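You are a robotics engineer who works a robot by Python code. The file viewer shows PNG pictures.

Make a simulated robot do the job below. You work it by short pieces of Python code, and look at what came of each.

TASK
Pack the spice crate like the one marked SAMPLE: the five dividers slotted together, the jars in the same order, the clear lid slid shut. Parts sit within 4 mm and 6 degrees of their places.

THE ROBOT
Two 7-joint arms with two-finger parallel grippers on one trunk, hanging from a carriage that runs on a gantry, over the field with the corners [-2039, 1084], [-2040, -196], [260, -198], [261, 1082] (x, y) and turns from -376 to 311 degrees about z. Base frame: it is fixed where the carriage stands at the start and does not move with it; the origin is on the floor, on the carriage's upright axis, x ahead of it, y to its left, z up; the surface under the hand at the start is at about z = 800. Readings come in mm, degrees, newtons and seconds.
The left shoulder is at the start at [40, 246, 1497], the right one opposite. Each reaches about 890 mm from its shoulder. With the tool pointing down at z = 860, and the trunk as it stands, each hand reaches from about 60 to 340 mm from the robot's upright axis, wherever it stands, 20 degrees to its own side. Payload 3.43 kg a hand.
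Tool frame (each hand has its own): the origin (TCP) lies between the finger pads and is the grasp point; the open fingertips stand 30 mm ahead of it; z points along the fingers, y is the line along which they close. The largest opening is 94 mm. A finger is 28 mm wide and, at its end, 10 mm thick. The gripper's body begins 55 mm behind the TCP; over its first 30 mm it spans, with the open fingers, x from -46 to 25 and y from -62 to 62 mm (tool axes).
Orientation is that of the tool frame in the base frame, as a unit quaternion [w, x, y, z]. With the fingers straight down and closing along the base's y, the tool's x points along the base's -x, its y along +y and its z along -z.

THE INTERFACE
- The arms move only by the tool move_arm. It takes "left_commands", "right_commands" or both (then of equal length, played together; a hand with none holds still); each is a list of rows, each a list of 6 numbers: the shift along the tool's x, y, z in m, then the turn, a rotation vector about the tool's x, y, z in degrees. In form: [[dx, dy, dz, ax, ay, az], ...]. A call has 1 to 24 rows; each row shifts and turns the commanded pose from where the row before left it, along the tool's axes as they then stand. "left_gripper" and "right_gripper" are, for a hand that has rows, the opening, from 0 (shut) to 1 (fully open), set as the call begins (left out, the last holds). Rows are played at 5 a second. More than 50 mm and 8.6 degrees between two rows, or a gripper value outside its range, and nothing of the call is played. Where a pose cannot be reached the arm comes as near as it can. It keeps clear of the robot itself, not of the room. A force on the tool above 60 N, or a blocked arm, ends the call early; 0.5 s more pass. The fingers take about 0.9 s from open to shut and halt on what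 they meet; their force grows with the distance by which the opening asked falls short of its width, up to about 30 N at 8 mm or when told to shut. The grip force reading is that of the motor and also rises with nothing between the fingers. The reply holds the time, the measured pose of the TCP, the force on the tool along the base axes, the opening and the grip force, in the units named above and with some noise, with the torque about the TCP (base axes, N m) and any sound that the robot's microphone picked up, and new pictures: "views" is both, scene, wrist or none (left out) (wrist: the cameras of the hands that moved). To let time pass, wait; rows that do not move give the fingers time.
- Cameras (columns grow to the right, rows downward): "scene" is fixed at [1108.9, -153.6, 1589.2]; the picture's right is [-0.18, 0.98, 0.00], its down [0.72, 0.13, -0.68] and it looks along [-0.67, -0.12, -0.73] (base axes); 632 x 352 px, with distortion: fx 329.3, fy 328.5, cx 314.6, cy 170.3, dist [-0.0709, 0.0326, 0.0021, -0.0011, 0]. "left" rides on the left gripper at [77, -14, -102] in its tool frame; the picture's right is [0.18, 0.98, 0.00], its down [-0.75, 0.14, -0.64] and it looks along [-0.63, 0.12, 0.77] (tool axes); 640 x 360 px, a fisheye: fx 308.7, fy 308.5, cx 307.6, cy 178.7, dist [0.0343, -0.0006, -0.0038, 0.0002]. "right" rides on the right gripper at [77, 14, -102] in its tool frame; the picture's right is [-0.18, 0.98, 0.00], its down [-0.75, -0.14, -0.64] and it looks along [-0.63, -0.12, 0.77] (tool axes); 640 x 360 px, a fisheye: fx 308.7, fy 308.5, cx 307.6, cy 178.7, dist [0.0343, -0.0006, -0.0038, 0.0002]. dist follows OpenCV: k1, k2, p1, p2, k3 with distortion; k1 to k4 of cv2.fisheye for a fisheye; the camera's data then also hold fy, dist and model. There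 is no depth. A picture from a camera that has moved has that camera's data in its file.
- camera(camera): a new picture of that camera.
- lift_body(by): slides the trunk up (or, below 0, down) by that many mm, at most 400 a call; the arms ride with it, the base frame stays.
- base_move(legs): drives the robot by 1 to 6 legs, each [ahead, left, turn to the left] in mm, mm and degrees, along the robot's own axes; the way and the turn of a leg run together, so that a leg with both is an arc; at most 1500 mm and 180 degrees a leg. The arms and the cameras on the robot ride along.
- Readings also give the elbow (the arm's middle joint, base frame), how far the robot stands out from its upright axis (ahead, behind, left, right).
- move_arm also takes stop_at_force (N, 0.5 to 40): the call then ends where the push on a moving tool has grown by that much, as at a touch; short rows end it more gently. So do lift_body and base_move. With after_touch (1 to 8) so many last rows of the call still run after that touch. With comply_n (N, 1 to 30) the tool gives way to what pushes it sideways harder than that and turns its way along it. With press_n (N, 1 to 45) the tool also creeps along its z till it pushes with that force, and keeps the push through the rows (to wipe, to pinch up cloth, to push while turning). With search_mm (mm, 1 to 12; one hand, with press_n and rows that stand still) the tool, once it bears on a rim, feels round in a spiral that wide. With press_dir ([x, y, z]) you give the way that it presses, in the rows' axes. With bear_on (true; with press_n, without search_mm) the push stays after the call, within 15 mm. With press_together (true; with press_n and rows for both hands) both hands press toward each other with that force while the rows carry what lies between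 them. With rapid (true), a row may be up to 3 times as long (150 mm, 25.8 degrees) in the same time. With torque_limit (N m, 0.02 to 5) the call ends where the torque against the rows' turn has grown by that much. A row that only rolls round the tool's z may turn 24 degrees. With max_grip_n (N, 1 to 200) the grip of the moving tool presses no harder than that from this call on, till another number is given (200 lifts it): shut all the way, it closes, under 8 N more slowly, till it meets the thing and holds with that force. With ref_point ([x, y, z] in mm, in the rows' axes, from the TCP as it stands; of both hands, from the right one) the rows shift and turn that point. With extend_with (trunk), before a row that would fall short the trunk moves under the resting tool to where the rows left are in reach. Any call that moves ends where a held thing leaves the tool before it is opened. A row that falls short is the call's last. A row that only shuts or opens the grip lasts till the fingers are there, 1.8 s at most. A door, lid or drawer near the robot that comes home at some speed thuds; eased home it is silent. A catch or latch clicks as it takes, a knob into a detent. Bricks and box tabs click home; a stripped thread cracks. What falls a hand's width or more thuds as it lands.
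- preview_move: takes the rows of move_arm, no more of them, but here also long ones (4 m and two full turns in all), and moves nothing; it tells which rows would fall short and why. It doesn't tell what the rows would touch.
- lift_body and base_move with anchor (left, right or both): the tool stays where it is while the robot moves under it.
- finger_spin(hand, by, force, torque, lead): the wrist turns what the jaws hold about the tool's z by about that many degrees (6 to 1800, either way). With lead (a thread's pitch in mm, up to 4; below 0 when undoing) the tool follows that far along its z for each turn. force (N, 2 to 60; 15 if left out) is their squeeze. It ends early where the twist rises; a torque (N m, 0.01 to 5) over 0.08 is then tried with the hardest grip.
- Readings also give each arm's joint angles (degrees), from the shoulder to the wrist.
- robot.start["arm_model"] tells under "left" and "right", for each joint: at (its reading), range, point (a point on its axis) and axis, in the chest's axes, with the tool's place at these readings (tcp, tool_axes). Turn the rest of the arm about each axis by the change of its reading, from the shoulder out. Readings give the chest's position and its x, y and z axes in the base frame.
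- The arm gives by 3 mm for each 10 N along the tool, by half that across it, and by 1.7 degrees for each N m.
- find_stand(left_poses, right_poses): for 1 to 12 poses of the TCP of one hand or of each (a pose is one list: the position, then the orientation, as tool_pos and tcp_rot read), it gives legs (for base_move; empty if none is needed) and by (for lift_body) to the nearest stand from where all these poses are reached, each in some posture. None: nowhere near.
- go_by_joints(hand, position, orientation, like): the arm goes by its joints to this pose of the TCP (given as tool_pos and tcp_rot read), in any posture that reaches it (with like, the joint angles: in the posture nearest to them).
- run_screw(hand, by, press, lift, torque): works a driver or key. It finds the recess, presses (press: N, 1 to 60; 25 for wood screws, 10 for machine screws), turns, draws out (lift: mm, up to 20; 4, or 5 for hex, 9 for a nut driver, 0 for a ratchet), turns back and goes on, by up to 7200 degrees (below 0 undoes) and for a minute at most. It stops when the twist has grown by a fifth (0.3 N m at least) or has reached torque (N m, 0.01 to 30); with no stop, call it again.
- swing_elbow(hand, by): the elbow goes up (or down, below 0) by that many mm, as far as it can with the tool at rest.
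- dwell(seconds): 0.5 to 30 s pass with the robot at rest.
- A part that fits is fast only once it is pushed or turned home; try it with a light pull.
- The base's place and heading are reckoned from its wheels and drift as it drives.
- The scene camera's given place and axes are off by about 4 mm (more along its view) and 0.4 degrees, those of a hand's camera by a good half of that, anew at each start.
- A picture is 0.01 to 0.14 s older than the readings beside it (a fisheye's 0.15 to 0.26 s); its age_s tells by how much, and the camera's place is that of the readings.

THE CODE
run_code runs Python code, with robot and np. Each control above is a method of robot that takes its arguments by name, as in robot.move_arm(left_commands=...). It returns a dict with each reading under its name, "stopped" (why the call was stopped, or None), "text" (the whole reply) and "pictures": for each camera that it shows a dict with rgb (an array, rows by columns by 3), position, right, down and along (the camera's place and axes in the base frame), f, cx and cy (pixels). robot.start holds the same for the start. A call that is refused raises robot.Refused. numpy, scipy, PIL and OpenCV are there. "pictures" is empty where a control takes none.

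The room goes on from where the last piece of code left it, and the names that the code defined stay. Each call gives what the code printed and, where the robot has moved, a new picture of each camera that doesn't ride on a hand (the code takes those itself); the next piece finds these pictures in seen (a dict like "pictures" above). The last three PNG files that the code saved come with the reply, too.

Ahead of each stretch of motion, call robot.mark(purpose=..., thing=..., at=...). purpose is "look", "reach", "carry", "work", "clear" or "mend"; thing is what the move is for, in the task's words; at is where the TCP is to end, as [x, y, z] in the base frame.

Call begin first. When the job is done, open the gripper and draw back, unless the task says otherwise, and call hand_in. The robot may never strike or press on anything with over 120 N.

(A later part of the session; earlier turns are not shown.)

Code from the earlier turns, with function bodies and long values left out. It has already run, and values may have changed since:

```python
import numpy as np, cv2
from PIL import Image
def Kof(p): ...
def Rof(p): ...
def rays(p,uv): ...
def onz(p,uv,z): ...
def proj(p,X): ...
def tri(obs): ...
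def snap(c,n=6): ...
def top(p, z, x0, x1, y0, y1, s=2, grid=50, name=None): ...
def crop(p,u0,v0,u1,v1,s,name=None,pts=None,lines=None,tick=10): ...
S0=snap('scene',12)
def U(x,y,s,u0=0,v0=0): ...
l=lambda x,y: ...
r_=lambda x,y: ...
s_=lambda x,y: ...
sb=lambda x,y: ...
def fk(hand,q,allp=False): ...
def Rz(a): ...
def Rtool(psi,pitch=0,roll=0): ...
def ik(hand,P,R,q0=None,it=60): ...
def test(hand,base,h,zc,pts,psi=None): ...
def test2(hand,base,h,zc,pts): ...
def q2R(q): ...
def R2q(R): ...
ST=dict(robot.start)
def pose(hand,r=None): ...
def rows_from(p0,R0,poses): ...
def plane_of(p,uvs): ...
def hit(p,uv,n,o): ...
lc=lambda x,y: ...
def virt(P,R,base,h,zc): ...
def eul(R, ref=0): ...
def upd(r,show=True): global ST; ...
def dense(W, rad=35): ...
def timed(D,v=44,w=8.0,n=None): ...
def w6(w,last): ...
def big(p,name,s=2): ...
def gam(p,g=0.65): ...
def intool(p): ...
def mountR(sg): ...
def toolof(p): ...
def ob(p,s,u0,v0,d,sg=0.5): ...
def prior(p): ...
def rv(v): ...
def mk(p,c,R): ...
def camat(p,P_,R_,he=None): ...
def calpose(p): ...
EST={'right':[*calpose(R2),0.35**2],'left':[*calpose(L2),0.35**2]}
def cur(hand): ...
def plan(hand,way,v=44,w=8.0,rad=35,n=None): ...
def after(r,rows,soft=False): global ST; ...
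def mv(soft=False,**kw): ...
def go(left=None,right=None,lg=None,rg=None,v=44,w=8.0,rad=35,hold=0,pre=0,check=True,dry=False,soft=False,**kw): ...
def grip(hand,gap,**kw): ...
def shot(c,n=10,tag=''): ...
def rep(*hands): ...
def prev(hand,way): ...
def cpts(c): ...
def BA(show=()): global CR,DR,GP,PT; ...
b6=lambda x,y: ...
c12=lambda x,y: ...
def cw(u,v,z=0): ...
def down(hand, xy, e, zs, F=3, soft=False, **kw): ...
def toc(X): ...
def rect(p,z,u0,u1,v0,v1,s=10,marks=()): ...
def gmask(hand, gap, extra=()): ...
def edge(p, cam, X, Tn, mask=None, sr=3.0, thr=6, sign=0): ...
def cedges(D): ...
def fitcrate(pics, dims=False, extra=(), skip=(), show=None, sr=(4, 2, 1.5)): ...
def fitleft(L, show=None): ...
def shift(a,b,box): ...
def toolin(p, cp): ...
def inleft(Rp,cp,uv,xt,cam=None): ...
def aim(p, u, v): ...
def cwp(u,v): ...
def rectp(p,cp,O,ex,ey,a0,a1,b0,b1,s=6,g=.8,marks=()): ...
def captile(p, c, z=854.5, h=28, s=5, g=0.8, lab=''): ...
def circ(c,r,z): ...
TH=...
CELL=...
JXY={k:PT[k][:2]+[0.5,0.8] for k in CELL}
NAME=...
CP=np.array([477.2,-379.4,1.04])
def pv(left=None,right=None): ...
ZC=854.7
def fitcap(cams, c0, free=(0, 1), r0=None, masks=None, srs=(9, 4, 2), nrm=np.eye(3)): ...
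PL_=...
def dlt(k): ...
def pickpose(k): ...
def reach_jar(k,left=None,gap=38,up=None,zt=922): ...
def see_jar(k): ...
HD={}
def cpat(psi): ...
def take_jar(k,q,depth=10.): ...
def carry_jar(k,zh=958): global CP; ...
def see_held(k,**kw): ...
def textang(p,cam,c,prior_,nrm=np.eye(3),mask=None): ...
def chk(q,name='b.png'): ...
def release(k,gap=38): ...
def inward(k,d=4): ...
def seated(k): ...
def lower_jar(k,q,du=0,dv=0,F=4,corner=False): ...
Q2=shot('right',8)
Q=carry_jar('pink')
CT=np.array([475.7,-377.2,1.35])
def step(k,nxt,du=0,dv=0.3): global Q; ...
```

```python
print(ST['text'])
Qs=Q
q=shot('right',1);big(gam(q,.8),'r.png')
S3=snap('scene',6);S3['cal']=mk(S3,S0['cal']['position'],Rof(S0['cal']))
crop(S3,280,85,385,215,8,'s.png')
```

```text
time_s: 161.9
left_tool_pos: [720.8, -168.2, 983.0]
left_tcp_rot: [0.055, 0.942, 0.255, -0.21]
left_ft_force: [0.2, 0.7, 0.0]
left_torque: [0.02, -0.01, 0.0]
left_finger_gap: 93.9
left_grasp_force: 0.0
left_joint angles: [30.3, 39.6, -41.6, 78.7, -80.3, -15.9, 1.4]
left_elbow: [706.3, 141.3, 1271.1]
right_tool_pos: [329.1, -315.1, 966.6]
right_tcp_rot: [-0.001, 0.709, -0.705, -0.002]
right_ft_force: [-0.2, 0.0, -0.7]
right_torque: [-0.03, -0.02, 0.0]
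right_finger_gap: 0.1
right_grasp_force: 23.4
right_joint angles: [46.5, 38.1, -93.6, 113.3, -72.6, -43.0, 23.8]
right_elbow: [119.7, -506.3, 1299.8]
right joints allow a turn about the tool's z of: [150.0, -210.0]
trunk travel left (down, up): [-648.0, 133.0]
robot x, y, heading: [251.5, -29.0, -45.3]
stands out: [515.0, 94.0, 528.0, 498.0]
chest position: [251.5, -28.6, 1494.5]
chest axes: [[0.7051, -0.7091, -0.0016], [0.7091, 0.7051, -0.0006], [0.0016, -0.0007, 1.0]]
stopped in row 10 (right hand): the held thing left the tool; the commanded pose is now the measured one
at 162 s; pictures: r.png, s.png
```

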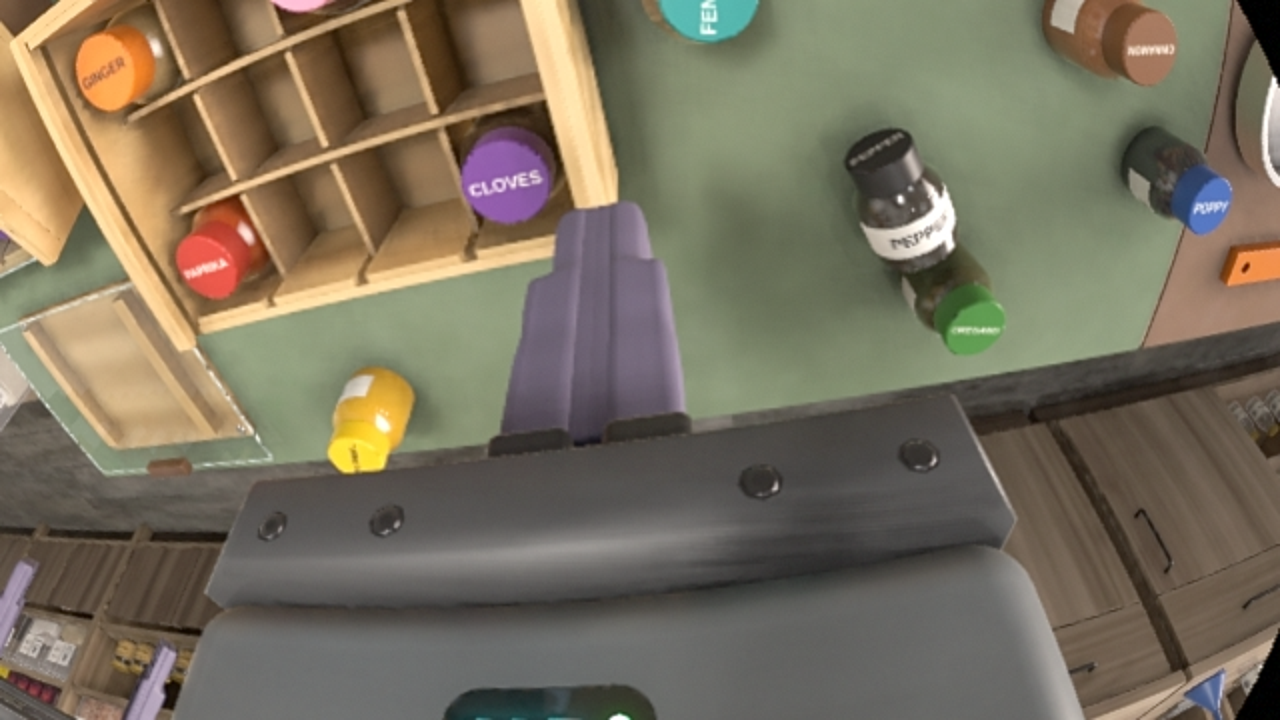

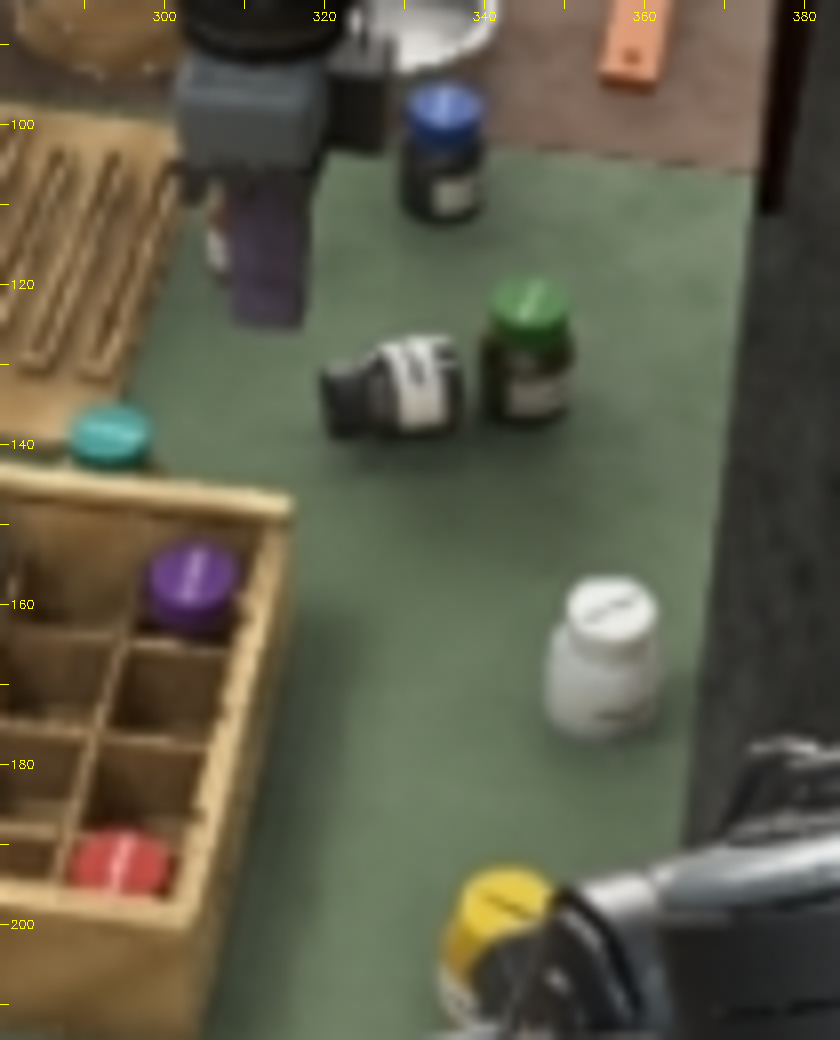

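```python
robot.mark(purpose='mend',thing='pepper jar',at=[329,-315,966])
r=after(robot.dwell(seconds=0.6),{},True);print(r['text'][-300:])
EST['right'][2]=0.3
rep()
Q=shot('right',10);big(gam(Q,.8),'r.png')
S3=snap('scene',8);S3['cal']=mk(S3,S0['cal']['position'],Rof(S0['cal']))
crop(S3,280,85,385,215,8,'s.png')
```

```text
72.6, -43.0, 23.8]
right_elbow: [119.7, -506.3, 1299.8]
trunk travel left (down, up): [-648.0, 133.0]
robot x, y, heading: [251.7, -29.2, -45.3]
stands out: [517.0, 94.0, 528.0, 497.0]
chest position: [252.7, -29.4, 1495.0]
chest axes: [[0.7051, -0.7091, 0.0], [0.7091, 0.7051, 0.0], [0.0, 0.0, 1.0]]
left t 162.5 p [ 723.98 -170.21  985.54] e [-149.68  -25.01    0.01] F [-0.3, 0.1, 1.2] T [0.0, -0.02, 0.02] gap 93.9 0.1 q [30.4, 39.6, -41.5, 78.7, -80.3, -15.9, 1.4] innov [array([-0.9 ,  1.11, -0.07])]
right t 162.5 p [ 329.23 -314.07  966.76] e [90.33 -0.23  0.02] F [0.0, -0.1, -0.8] T [0.01, 0.02, -0.03] gap 0.1 23.3 q [46.5, 38.1, -93.6, 113.4, -72.6, -43.0, 23.8] innov [array([-173.49,  111.71,    8.51])]
at 163 s; pictures: scene, r.png, s.png
```

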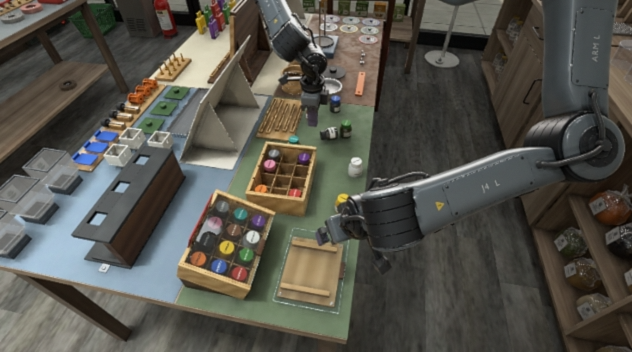

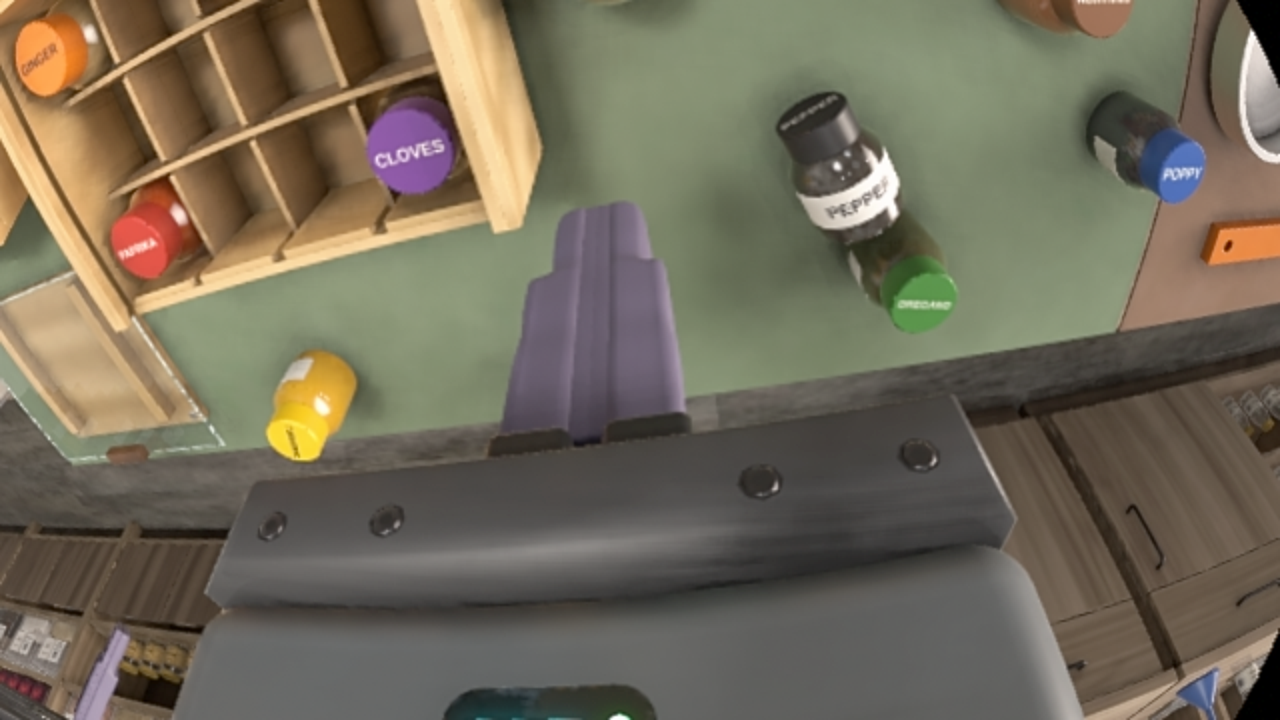

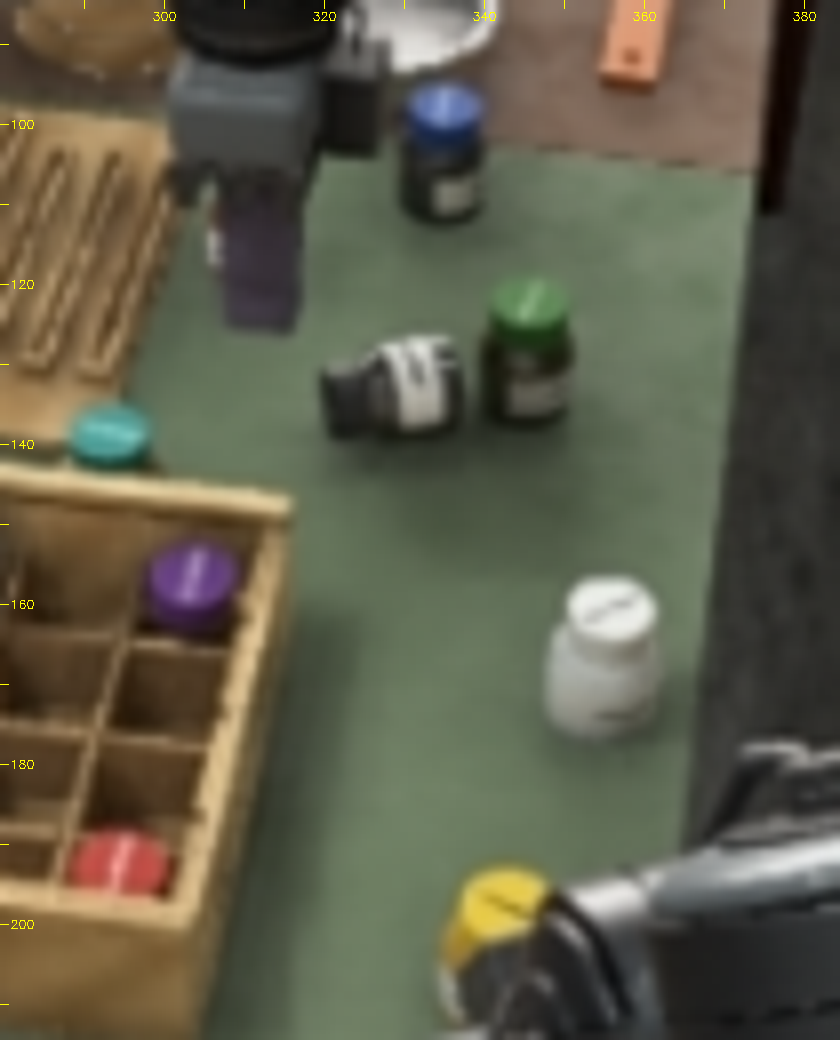

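```python
ZT=799.2
def lying(x,y,hd,zc=ZT+21.8,tilt=0):
    a=np.array([np.cos(np.radians(hd))*np.cos(np.radians(tilt)),np.sin(np.radians(hd))*np.cos(np.radians(tilt)),np.sin(np.radians(tilt))]);s=np.array([-np.sin(np.radians(hd)),np.cos(np.radians(hd)),0]);u=np.cross(a,s)
    t=np.linspace(0,2*np.pi,60)[:,None]
    return [np.array([x,y,zc])+a*(d-22)+r*(np.cos(t)*s+np.sin(t)*u) for d,r in ((55.6,16.7),(41,16.7),(31,21.8),(3,21.8))]
print('green',fitcap([(Q,Q['cal'])],np.r_[JXY['green'],ZC]),JXY['green'],textang(Q,Q['cal'],np.r_[JXY['green'],ZC],170))
c=onz(Q['cal'],[U(812,112,2)],ZT+21.8)[0];print('cap top centre',c)
c2=onz(Q['cal'],[U(852,198,2)],ZT+21.8)[0];print(c2, np.degrees(np.arctan2(*(c-c2)[[1,0]])))
hd=-75;x,y=c[:2]-33.6*np.array([np.cos(np.radians(hd)),np.sin(np.radians(hd))]);print(x,y)
crop(gam(Q,.7),375,30,485,140,10,'a.png',lines=[proj(Q['cal'],l_) for l_ in lying(x,y,hd)],tick=5)
crop(gam(S3,.7),312,118,356,148,20,'s.png',lines=[proj(S3['cal'],l_) for l_ in lying(x,y,hd)],tick=5)
```

```text
green (array([ 202.74, -219.06,  854.7 ,   16.7 ]), 0.2256571661601044, 70) [ 200.88 -220.9 ] 170.02859168181791
cap top centre [ 246.31 -302.21  821.  ]
[ 228.17 -259.1   821.  ] -67.18263400808398
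237.61299736380664 -269.75278346336466
at 163 s; pictures: a.png, s.png
```

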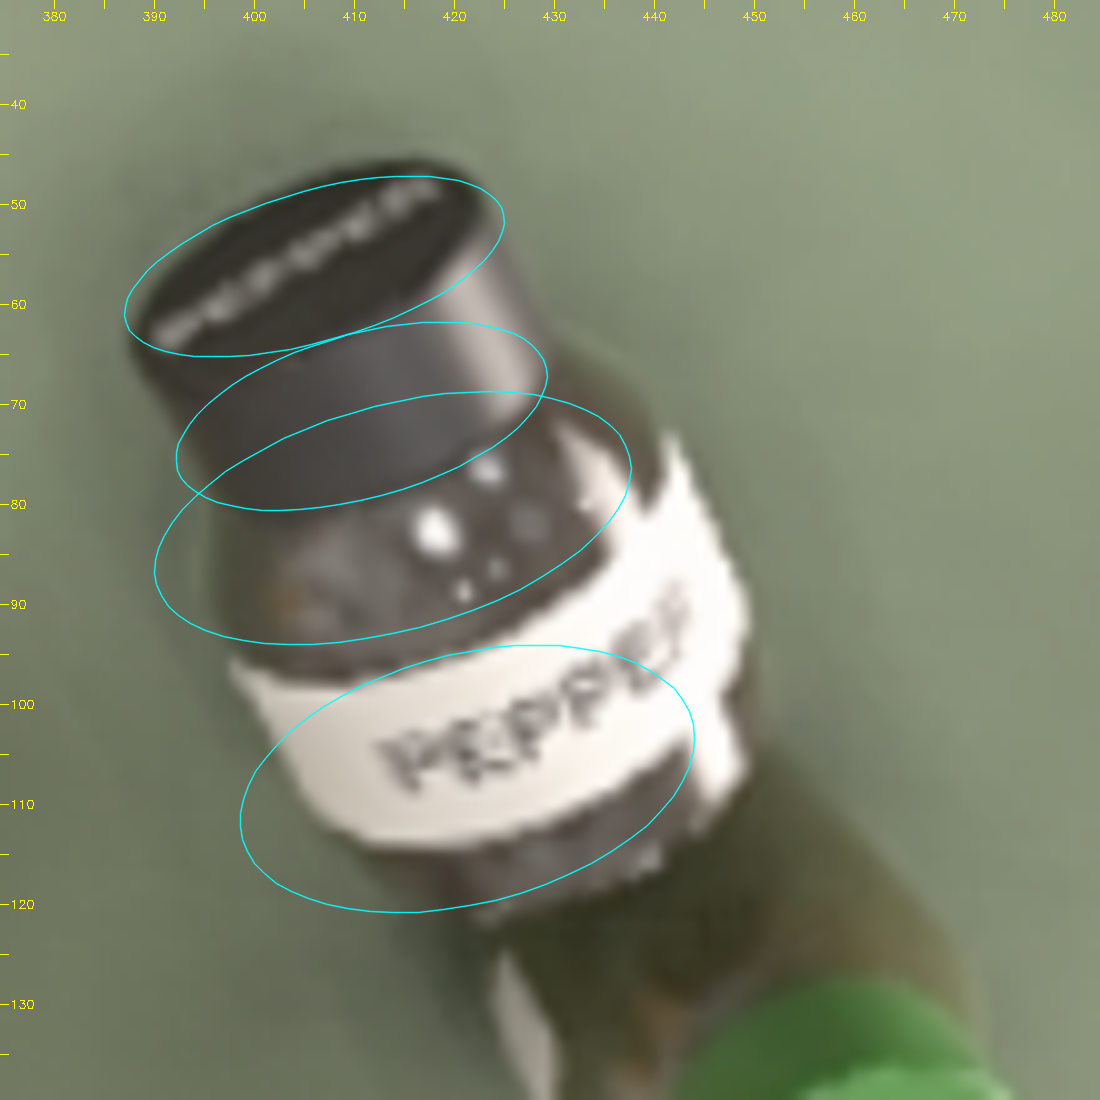

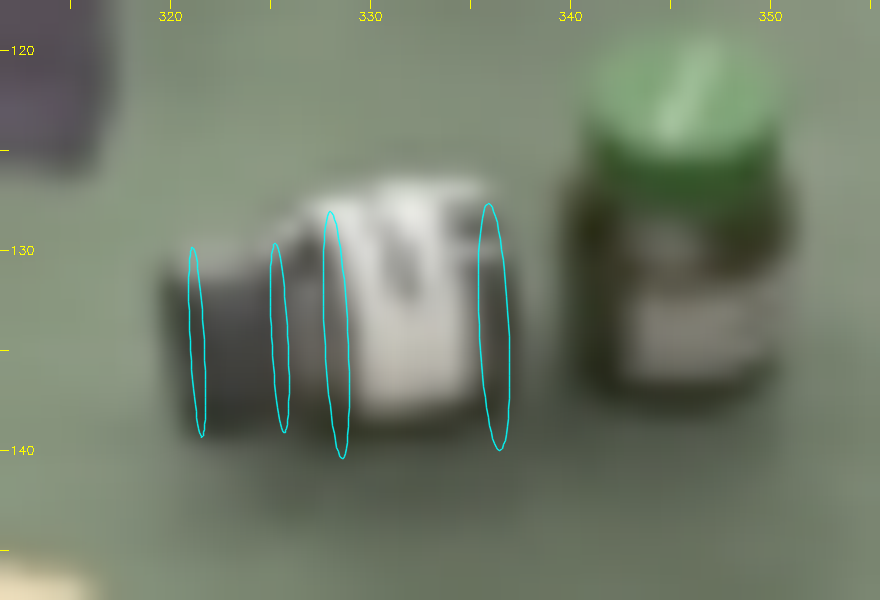

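```python
def reach_free(k,gap=37.5):
    xy,pk=pickpose(k);p,e=cur('right')
    robot.mark(purpose='reach',thing=NAME[k]+' jar',at=[xy[0],xy[1],872.5])
    go(right=[(xy[0],xy[1],925,pk),(xy[0],xy[1],899,pk)],rg=gap,rad=[20],hold=3,v=36)
    rep('right');return see_jar(k)
def carry_jar(k,zh=957,v=34):
    global CP
    ps_,x0=PL_[k];ps_=ps_+CT[2];CP=cpat(ps_);xy=cwp(*CELL[k])-(Rtool(ps_)@[x0,0,0])[:2];p,e=cur('right')
    robot.mark(purpose='carry',thing=NAME[k]+' jar',at=[xy[0],xy[1],879])
    r=go(right=[(p[0],p[1],zh+10,e[0]),(xy[0],xy[1],zh+10,ps_),(xy[0],xy[1],zh,ps_)],rad=[26,14],hold=3,v=v)
    rep('right')
    if r['stopped']: print(r['text']);raise RuntimeError('carry stopped')
    return see_held(k)
JXY['green']=np.array([202.3,-220.5])
Q=reach_free('green')
big(gam(Q,.8),'r.png');Qg=Q
```

```text
right t 164.7 p [ 204.04 -219.18  899.1 ] e [79.55 -0.01 -0.08] F [-0.1, 0.6, 0.1] T [0.01, 0.01, 0.01] gap 37.8 0.0 q [31.8, 44.2, -109.0, 116.0, -38.2, -60.2, 13.7] innov [array([2.24, 1.7 , 0.12])]
green cap [ 202.93 -219.58] moved [0.63 0.92] res 0.22 57 text 169.0 169.5
at 165 s; pictures: scene, j.png, r.png
```

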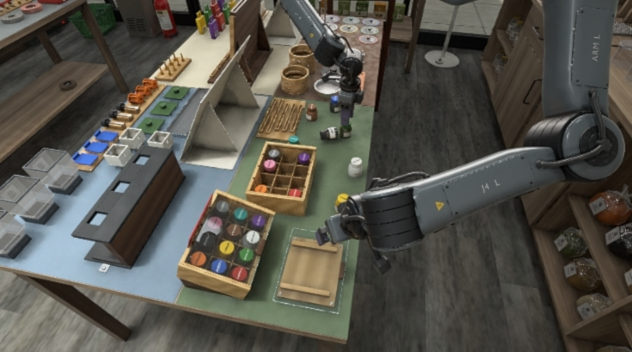

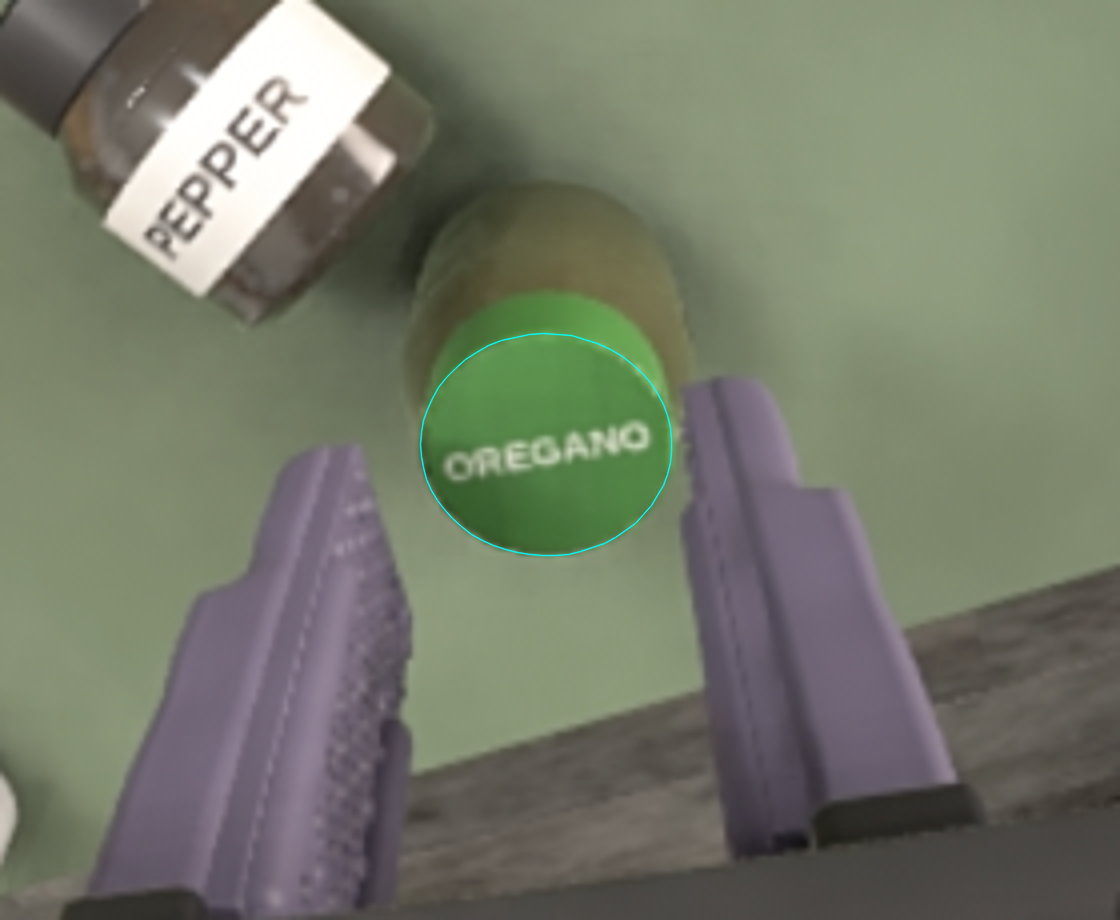

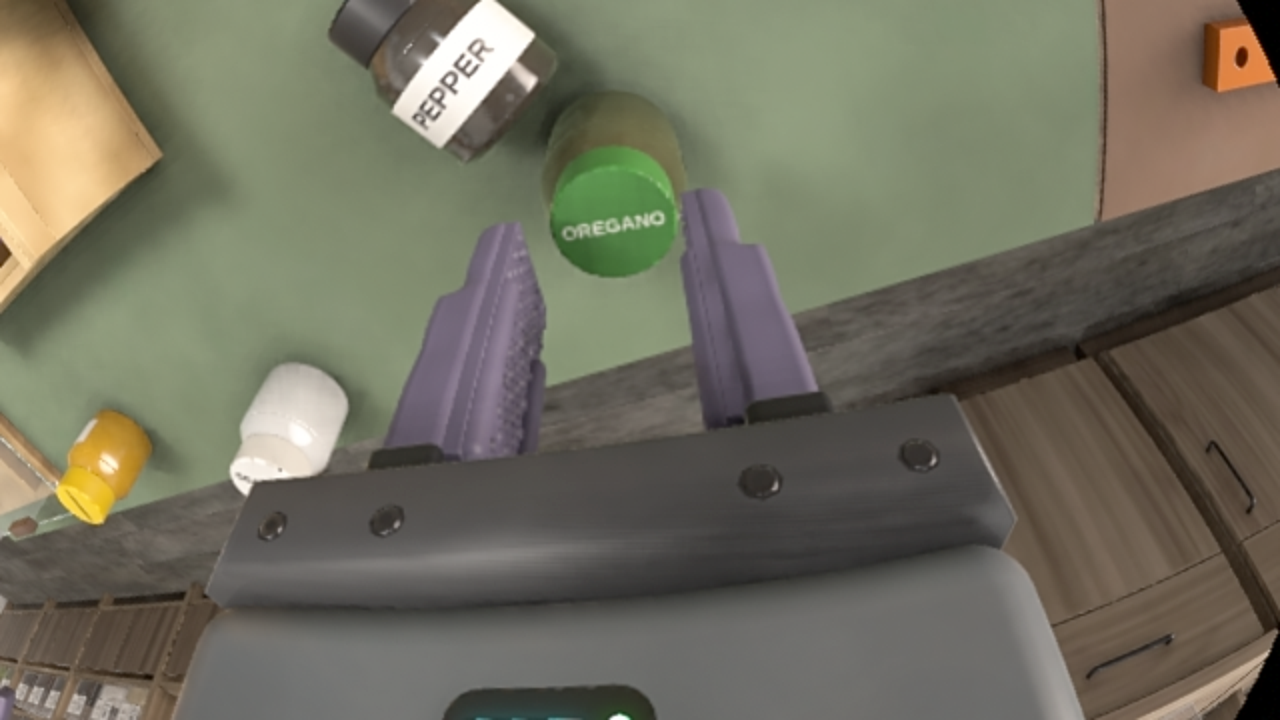

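```python
take_jar('green',Q,12)
Q=carry_jar('green');chk(Q)
```

```text
right t 167.0 p [ 203.59 -221.1   872.79] e [79.1   0.01 -0.2 ] F [0.3, -0.3, 0.4] T [0.0, 0.02, -0.02] gap 32.8 30.0 q [31.7, 43.0, -111.5, 111.1, -31.3, -57.5, 9.1] innov [array([ 0.33, -1.15,  0.05])]
right t 170.5 p [ 496.32 -325.46  958.26] e [90.98  0.03  0.4 ] F [1.3, -0.4, -0.9] T [0.03, 0.0, 0.0] gap 32.8 29.4 q [59.4, 14.8, -99.0, 83.9, -68.9, -27.7, 20.0] innov [array([-3.31, -0.34,  1.26])]
green in hand [-2.33 -0.25 18.09] res 0.28 44 text 90.4 89.9
t 170.5 crate [ 475.46 -374.83    1.31   -0.69    0.01   -0.01] sd [0.21 0.17 0.07] tool in crate [ 21.98  48.89 957.57] [89.68  0.02  0.41] {'L': (17, 0.03), 'R': (27, -0.03), 'Fo': (25, 0.07), 'Fi': (28, -0.06), 'Eo': (6, 0.24)}
at 171 s; pictures: scene, a.png, j.png, b.png
```

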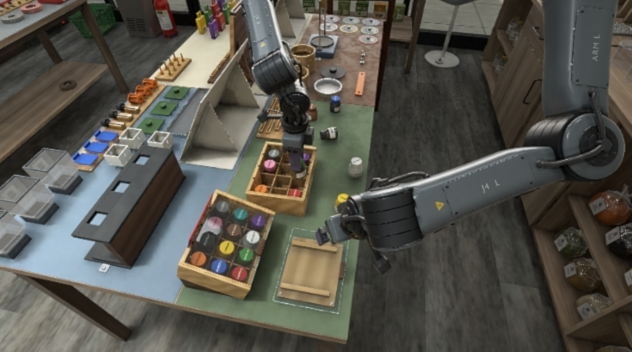

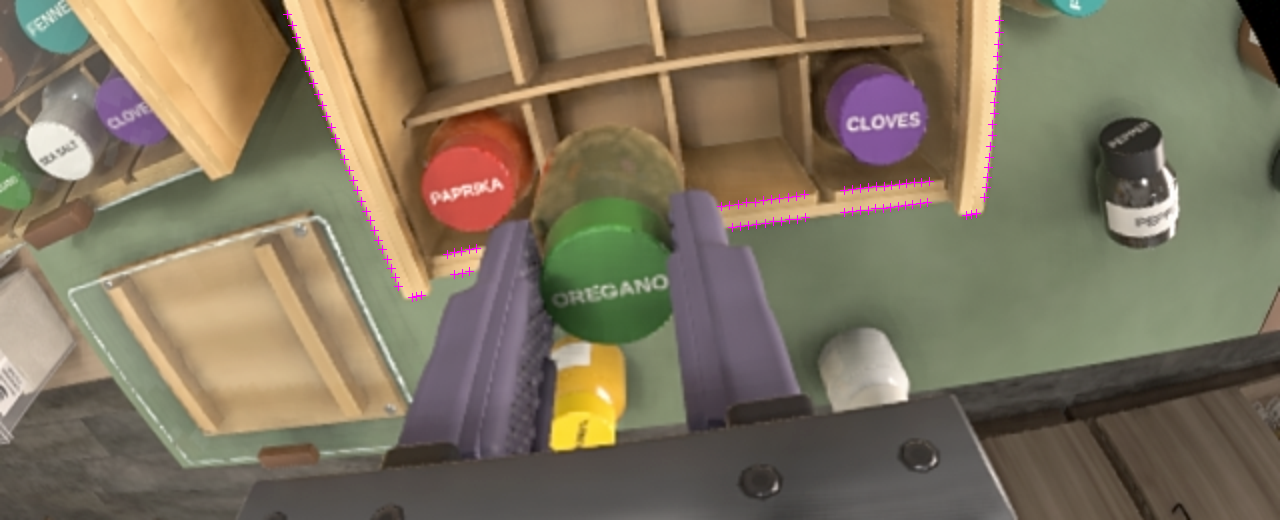

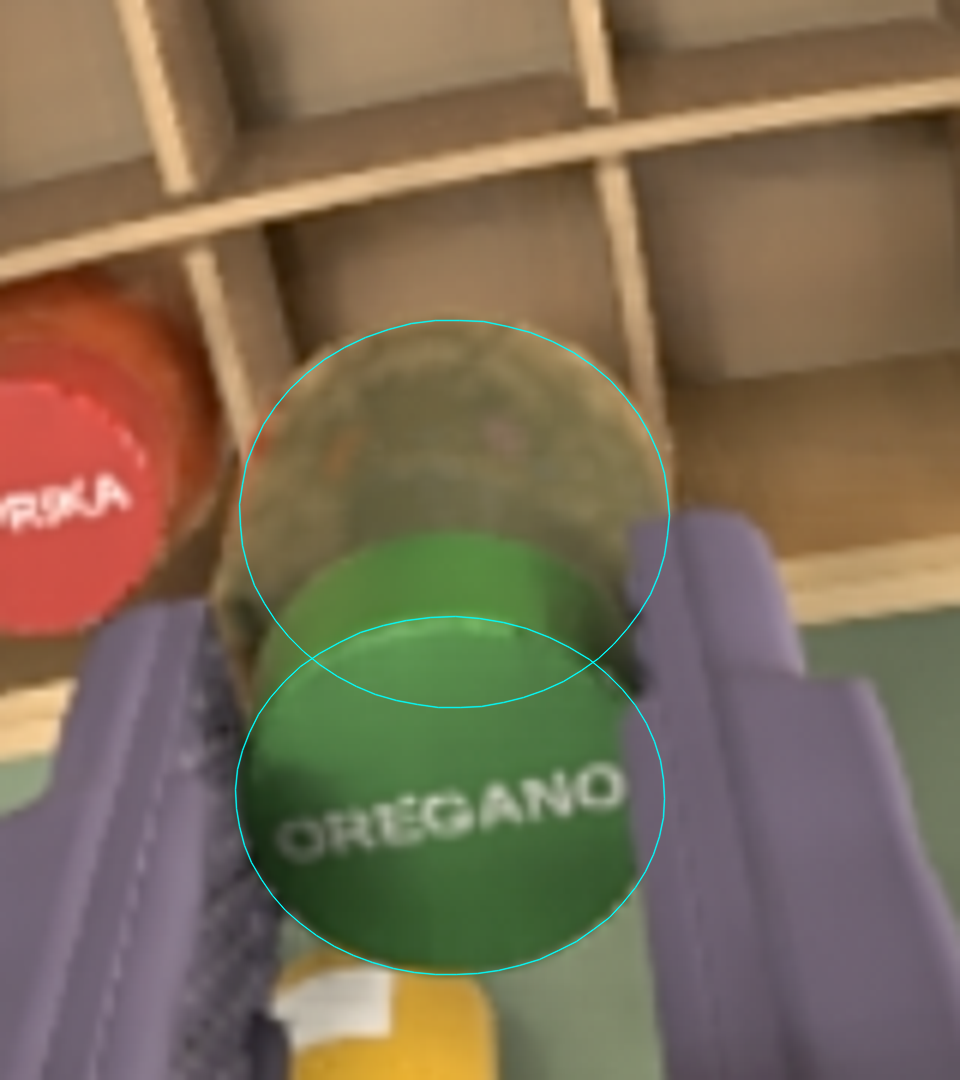

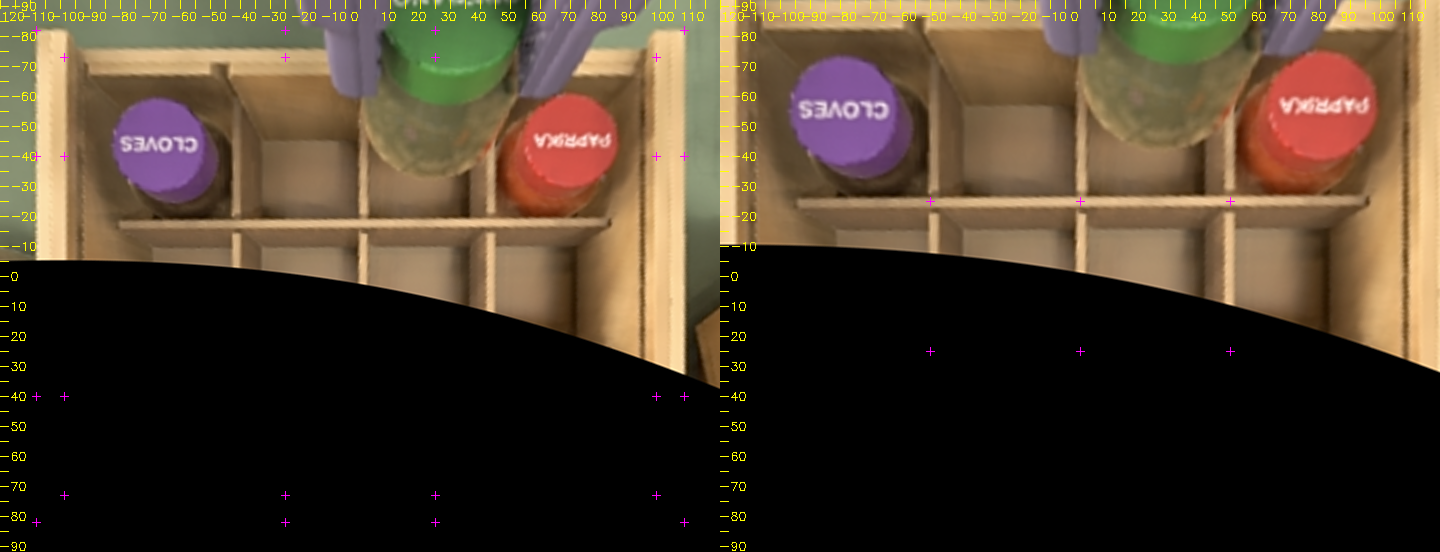

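```python
CT=np.array([475.7,-376.8,1.33])
def step(k,nxt,du=0,dv=0.0,depth=12):
    global Q
    r=lower_jar(k,Q,du,dv)
    if not seated(k):
        big(gam(shot('right',8),.8),'r.png');print('NOT SEATED');return
    release(k,37.5)
    if nxt is None: return
    Q=reach_jar(nxt,gap=37.5)
    if np.linalg.norm(Q['cap'][:2]-JXY[nxt])>5.5 or abs(Q['ang']-TH[nxt])>5: print('CHECK CAP');return
    take_jar(nxt,Q,depth)
    if not 31.5<ST['right_finger_gap']<34: print('CHECK GRIP');return
    Q=carry_jar(nxt);chk(Q)
JXY['teal']=JXY['teal']+[0,2.5]
step('green','teal',dv=-0.2)
```

```text
STOPPED: stopped in row 21 (right hand): the force on the tool changed by as much as was asked; the commanded pose now lies on the row's line, as far along as the tool got
jar bottom at 805.7
right t 175.4 p [ 500.28 -326.78  879.5 ] e [91.57  0.07 -0.06] F [0.1, -0.1, 0.3] T [-0.01, -0.01, -0.04] gap 32.8 29.8 q [53.6, 9.5, -103.1, 67.9, -58.0, -26.1, 8.4] innov [array([0.91, 0.03, 3.92])]
released 37.9 [0.1, 0.7, -0.3]
right t 178.9 p [ 319.2  -381.54  898.96] e [81.43  0.14  0.07] F [0.0, 0.2, 0.9] T [0.01, 0.01, -0.03] gap 37.9 0.2 q [50.3, 41.5, -104.3, 99.8, -51.5, -35.2, 13.1] innov [array([ 0.5 ,  0.69, -0.05])]
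teal cap [ 319.92 -381.23] moved [1.12 0.87] res 0.31 58 text 261.0 261.2
right t 181.2 p [ 319.47 -381.75  873.2 ] e [81.04 -0.31 -0.12] F [0.1, 0.1, -0.3] T [-0.01, 0.02, -0.01] gap 32.5 30.1 q [48.2, 39.6, -104.8, 94.6, -47.6, -33.7, 9.8] innov [array([-0.35, -0.29,  0.24])]
right t 184.7 p [ 402.24 -378.58  957.28] e [1.24 0.1  0.24] F [0.2, -0.7, -0.2] T [0.0, 0.01, 0.0] gap 32.5 29.6 q [48.8, 32.8, -86.8, 96.8, -72.6, -36.3, 101.0] innov [array([0.02, 0.09, 0.33])]
teal in hand [-1.04 -1.01 18.5 ] res 0.63 41 text 179.9 179.9
t 184.7 crate [ 475.67 -376.48    1.34   -1.72   -0.01    0.02] sd [0.13 0.16 0.07] tool in crate [-73.45  -0.39 955.56] [-0.09  0.12  0.26] {'L': (39, 0.03), 'Bo': (18, -0.07), 'Bi': (14, -0.05), 'Fo': (36, 0.13), 'Fi': (35, -0.03), 'Eo': (3, 0.07)}
at 185 s; pictures: scene, a.png, j.png, b.png
```

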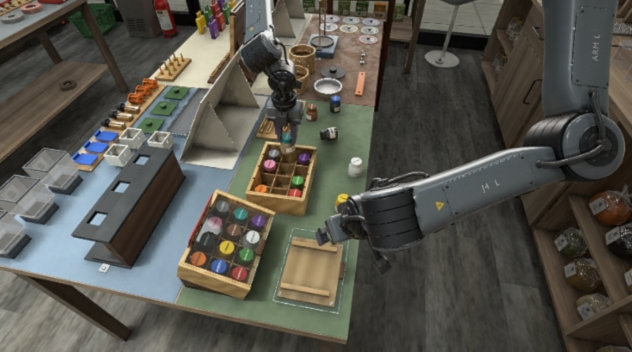

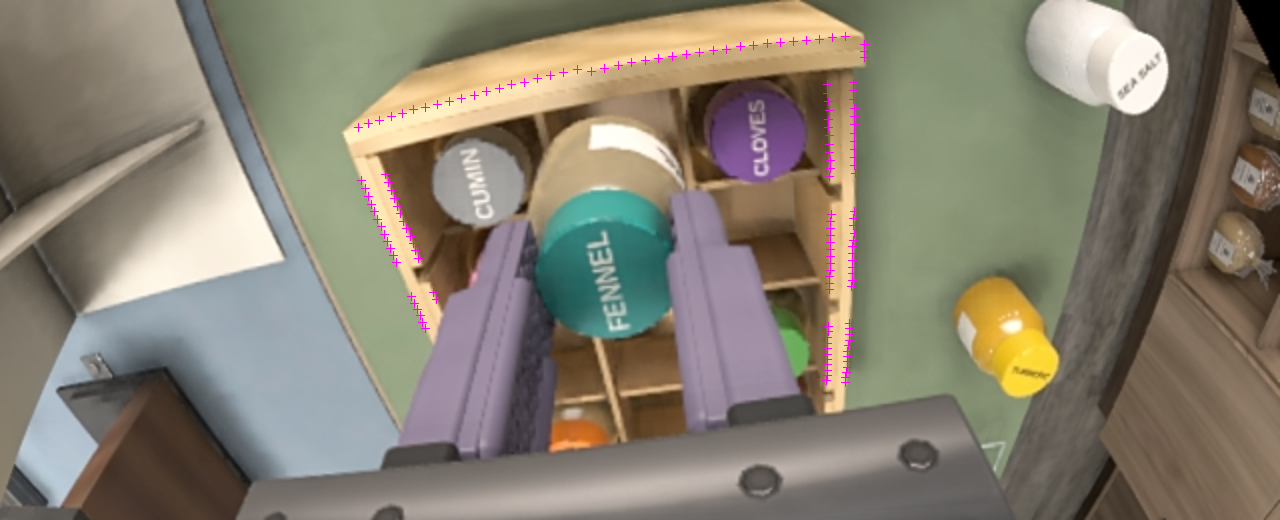

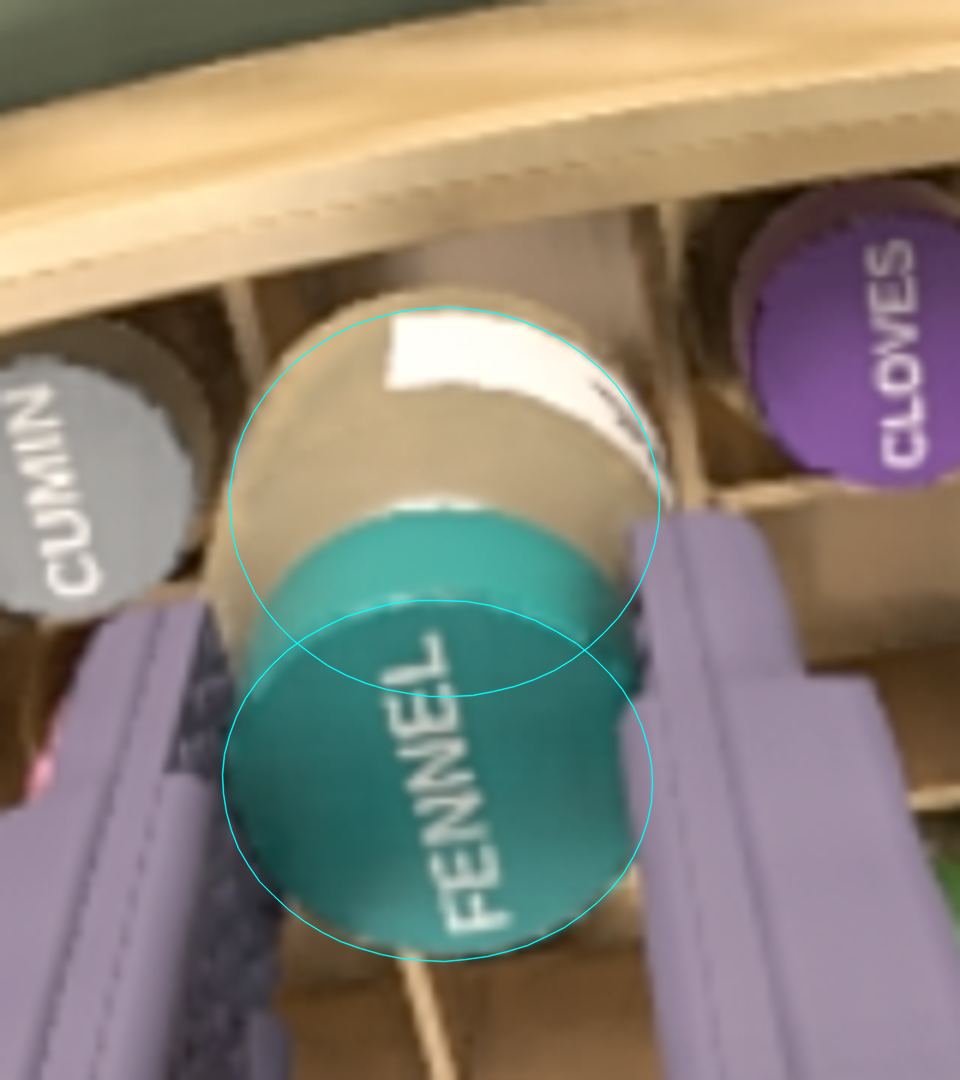

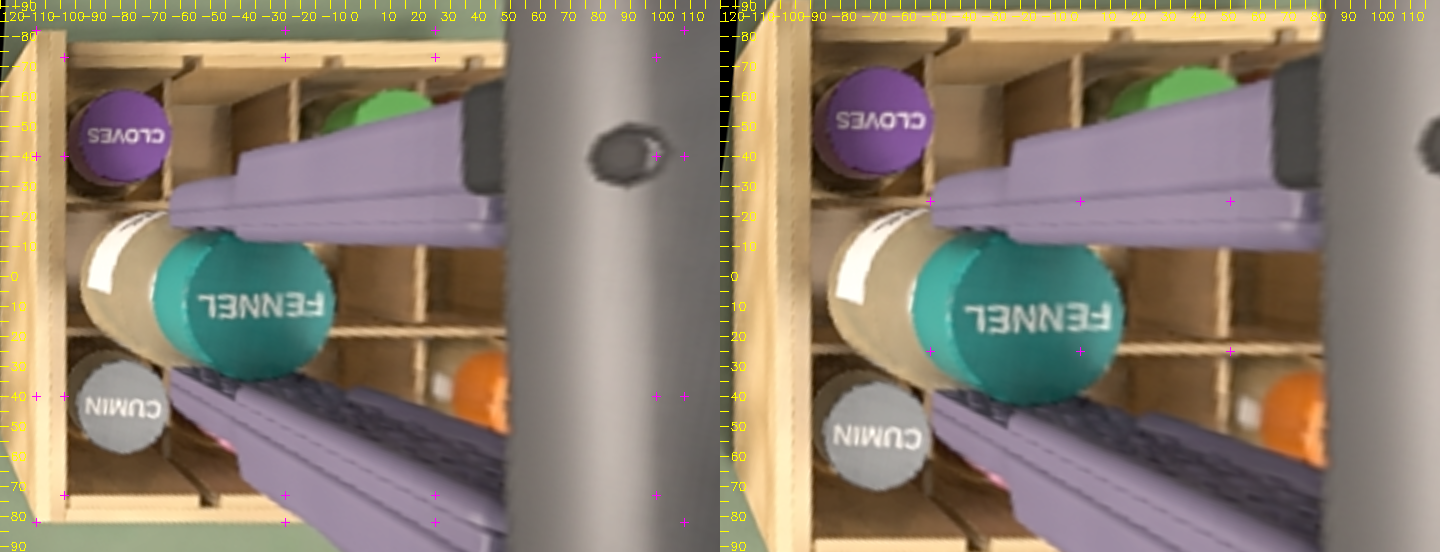

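```python
Qt=Q
zc=ZT+21.8
e1=onz(Qg['cal'],[U(390,108,2),U(447,150,2),U(487,0,2),U(536,38,2),U(330,35,2),U(367,66,2),U(468,161,2),U(556,68,2)],zc);print(e1)
best=None
for hd,x,y in [(-64,231.5,-272.5)]:
    crop(gam(Qg,.8),150,0,300,100,8,'a.png',lines=[proj(Qg['cal'],l_) for l_ in lying(x,y,hd)],tick=5)
G=np.array([231.5,-273.5,zc])
def tp(G,psi,pitch,back=0):
    return (*(G-Rtool(psi,pitch)@[0,0,22+back]),psi,pitch,0)
way=[(402,-378,930,1),(310,-330,935,60,-20,0),tp(G,116,-45,60),tp(G,116,-45),tp(G+[0,0,45],116,-30),tp(G+[0,0,45],116,30),tp(G+[0,0,10],116,45),tp(G,116,45),tp(G,116,45,60),(231,-273,900,116),(231,-273,873,116)]
print(pv(right=way))
```

```text
[[ 257.29 -267.46  821.  ]
 [ 247.44 -247.44  821.  ]
 [ 215.56 -283.93  821.  ]
 [ 207.45 -268.09  821.  ]
 [ 262.83 -296.48  821.  ]
 [ 257.15 -282.43  821.  ]
 [ 243.03 -241.39  821.  ]
 [ 205.75 -257.62  821.  ]]
right hand would fall short: row 9 (row 9: the arm would meet the robot's body; short by 26.0 mm and 0.0 degrees; another posture of the arm reaches the last pose; with extend_with the robot looks for a place from which the rows are in reach)
at 185 s; pictures: scene, a.png
```

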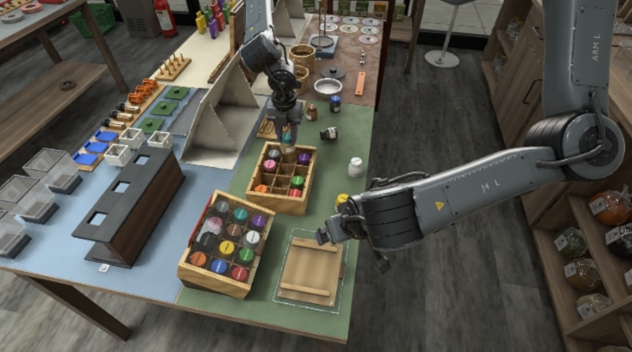

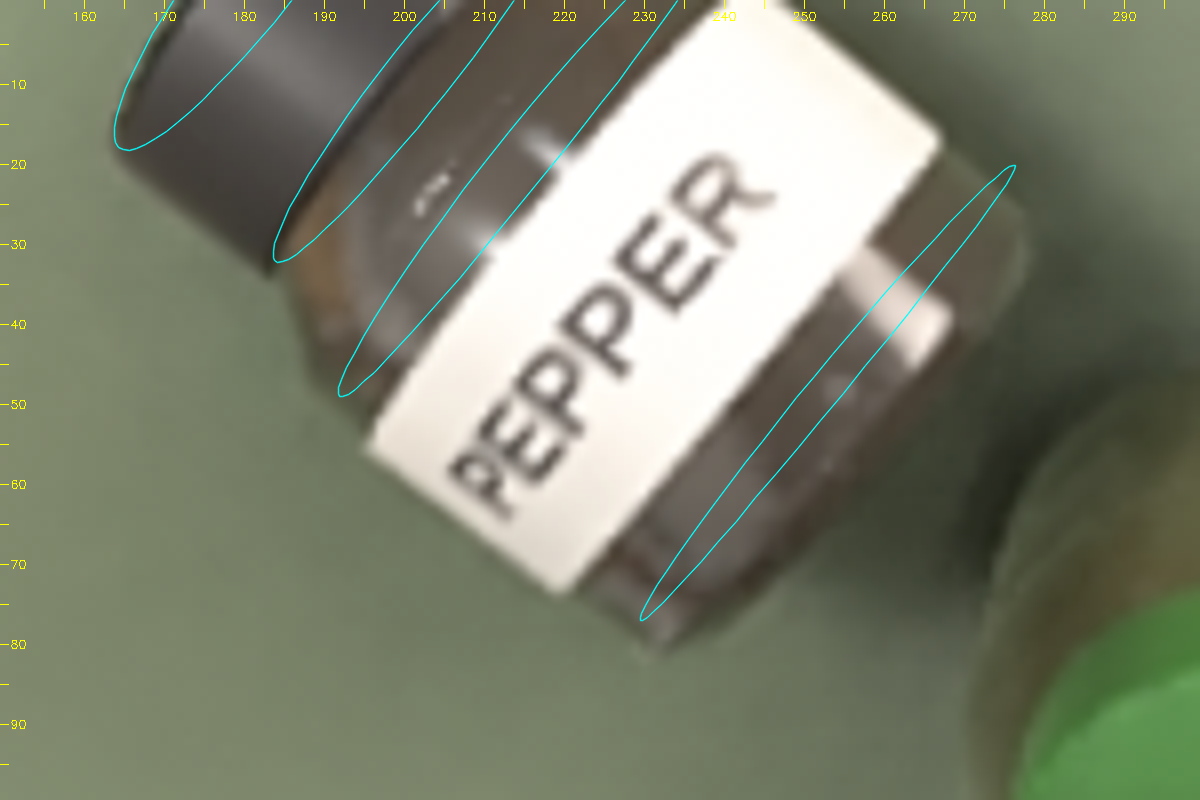

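```python
Q=Qt
G=np.array([233.7,-271.3,ZT+22.1]);G2=np.array([252,-308,ZT+23.5]);PS=116.6
def tp(G,psi,pitch,back=0):
    return (*(G-Rtool(psi,pitch)@[0,0,21+back]),psi,pitch,0)
pre=tp(G,PS,-45,42)
way=[(402,-378,930,1),(pre[0]+15,pre[1]-5,935,100,-30,0),pre,tp(G,PS,-45),tp(G+[0,0,35],PS,-35),tp(G2+[0,0,35],PS,35),tp(G2+[0,0,10],PS,45),tp(G2,PS,45),(G2[0]-8,G2[1]+16,885,PS,30,0),(G2[0],G2[1],899,116),(G2[0],G2[1],873,116)]
t=pv(right=way);print(t)
if 'every row' in t:
    step('teal',None,du=0.7)
    if seated('teal'):
        p,e=cur('right')
        robot.mark(purpose='mend',thing='pepper jar',at=[float(x) for x in tp(G,PS,-45)[:3]])
        go(right=[(p[0],p[1],930,e[0]),(pre[0]+15,pre[1]-5,935,100,-32,0),pre],rad=[16,30],hold=3)
        rep('right')
        Q=shot('right',8)
        crop(gam(Q,.7),120,0,520,240,3,'a.png',lines=[proj(Q['cal'],l_) for l_ in lying(G[0]-0.7,G[1]+1.3,PS-180,G[2])])
```

```text
every row is in reach
STOPPED: stopped in row 21 (right hand): the force on the tool changed by as much as was asked; the commanded pose now lies on the row's line, as far along as the tool got
jar bottom at 805.1
right t 189.5 p [ 400.74 -378.9   879.26] e [ 1.33 -0.25 -0.18] F [-0.3, 0.3, -0.2] T [0.01, 0.0, 0.04] gap 32.5 30.0 q [44.1, 29.7, -91.0, 84.0, -57.8, -35.5, 87.6] innov [array([ 0.39, -0.67,  3.27])]
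released 37.7 [-0.5, 0.5, 0.0]
right t 195.0 p [ 254.44 -310.21  865.98] e [116.45 -45.08  -0.16] F [0.2, -0.4, -0.7] T [0.0, -0.02, -0.02] gap 37.7 0.0 q [50.6, 29.7, -114.6, 73.0, -60.0, 18.9, -29.8] innov [array([0.87, 1.01, 0.14])]
at 195 s; pictures: scene, a.png
```

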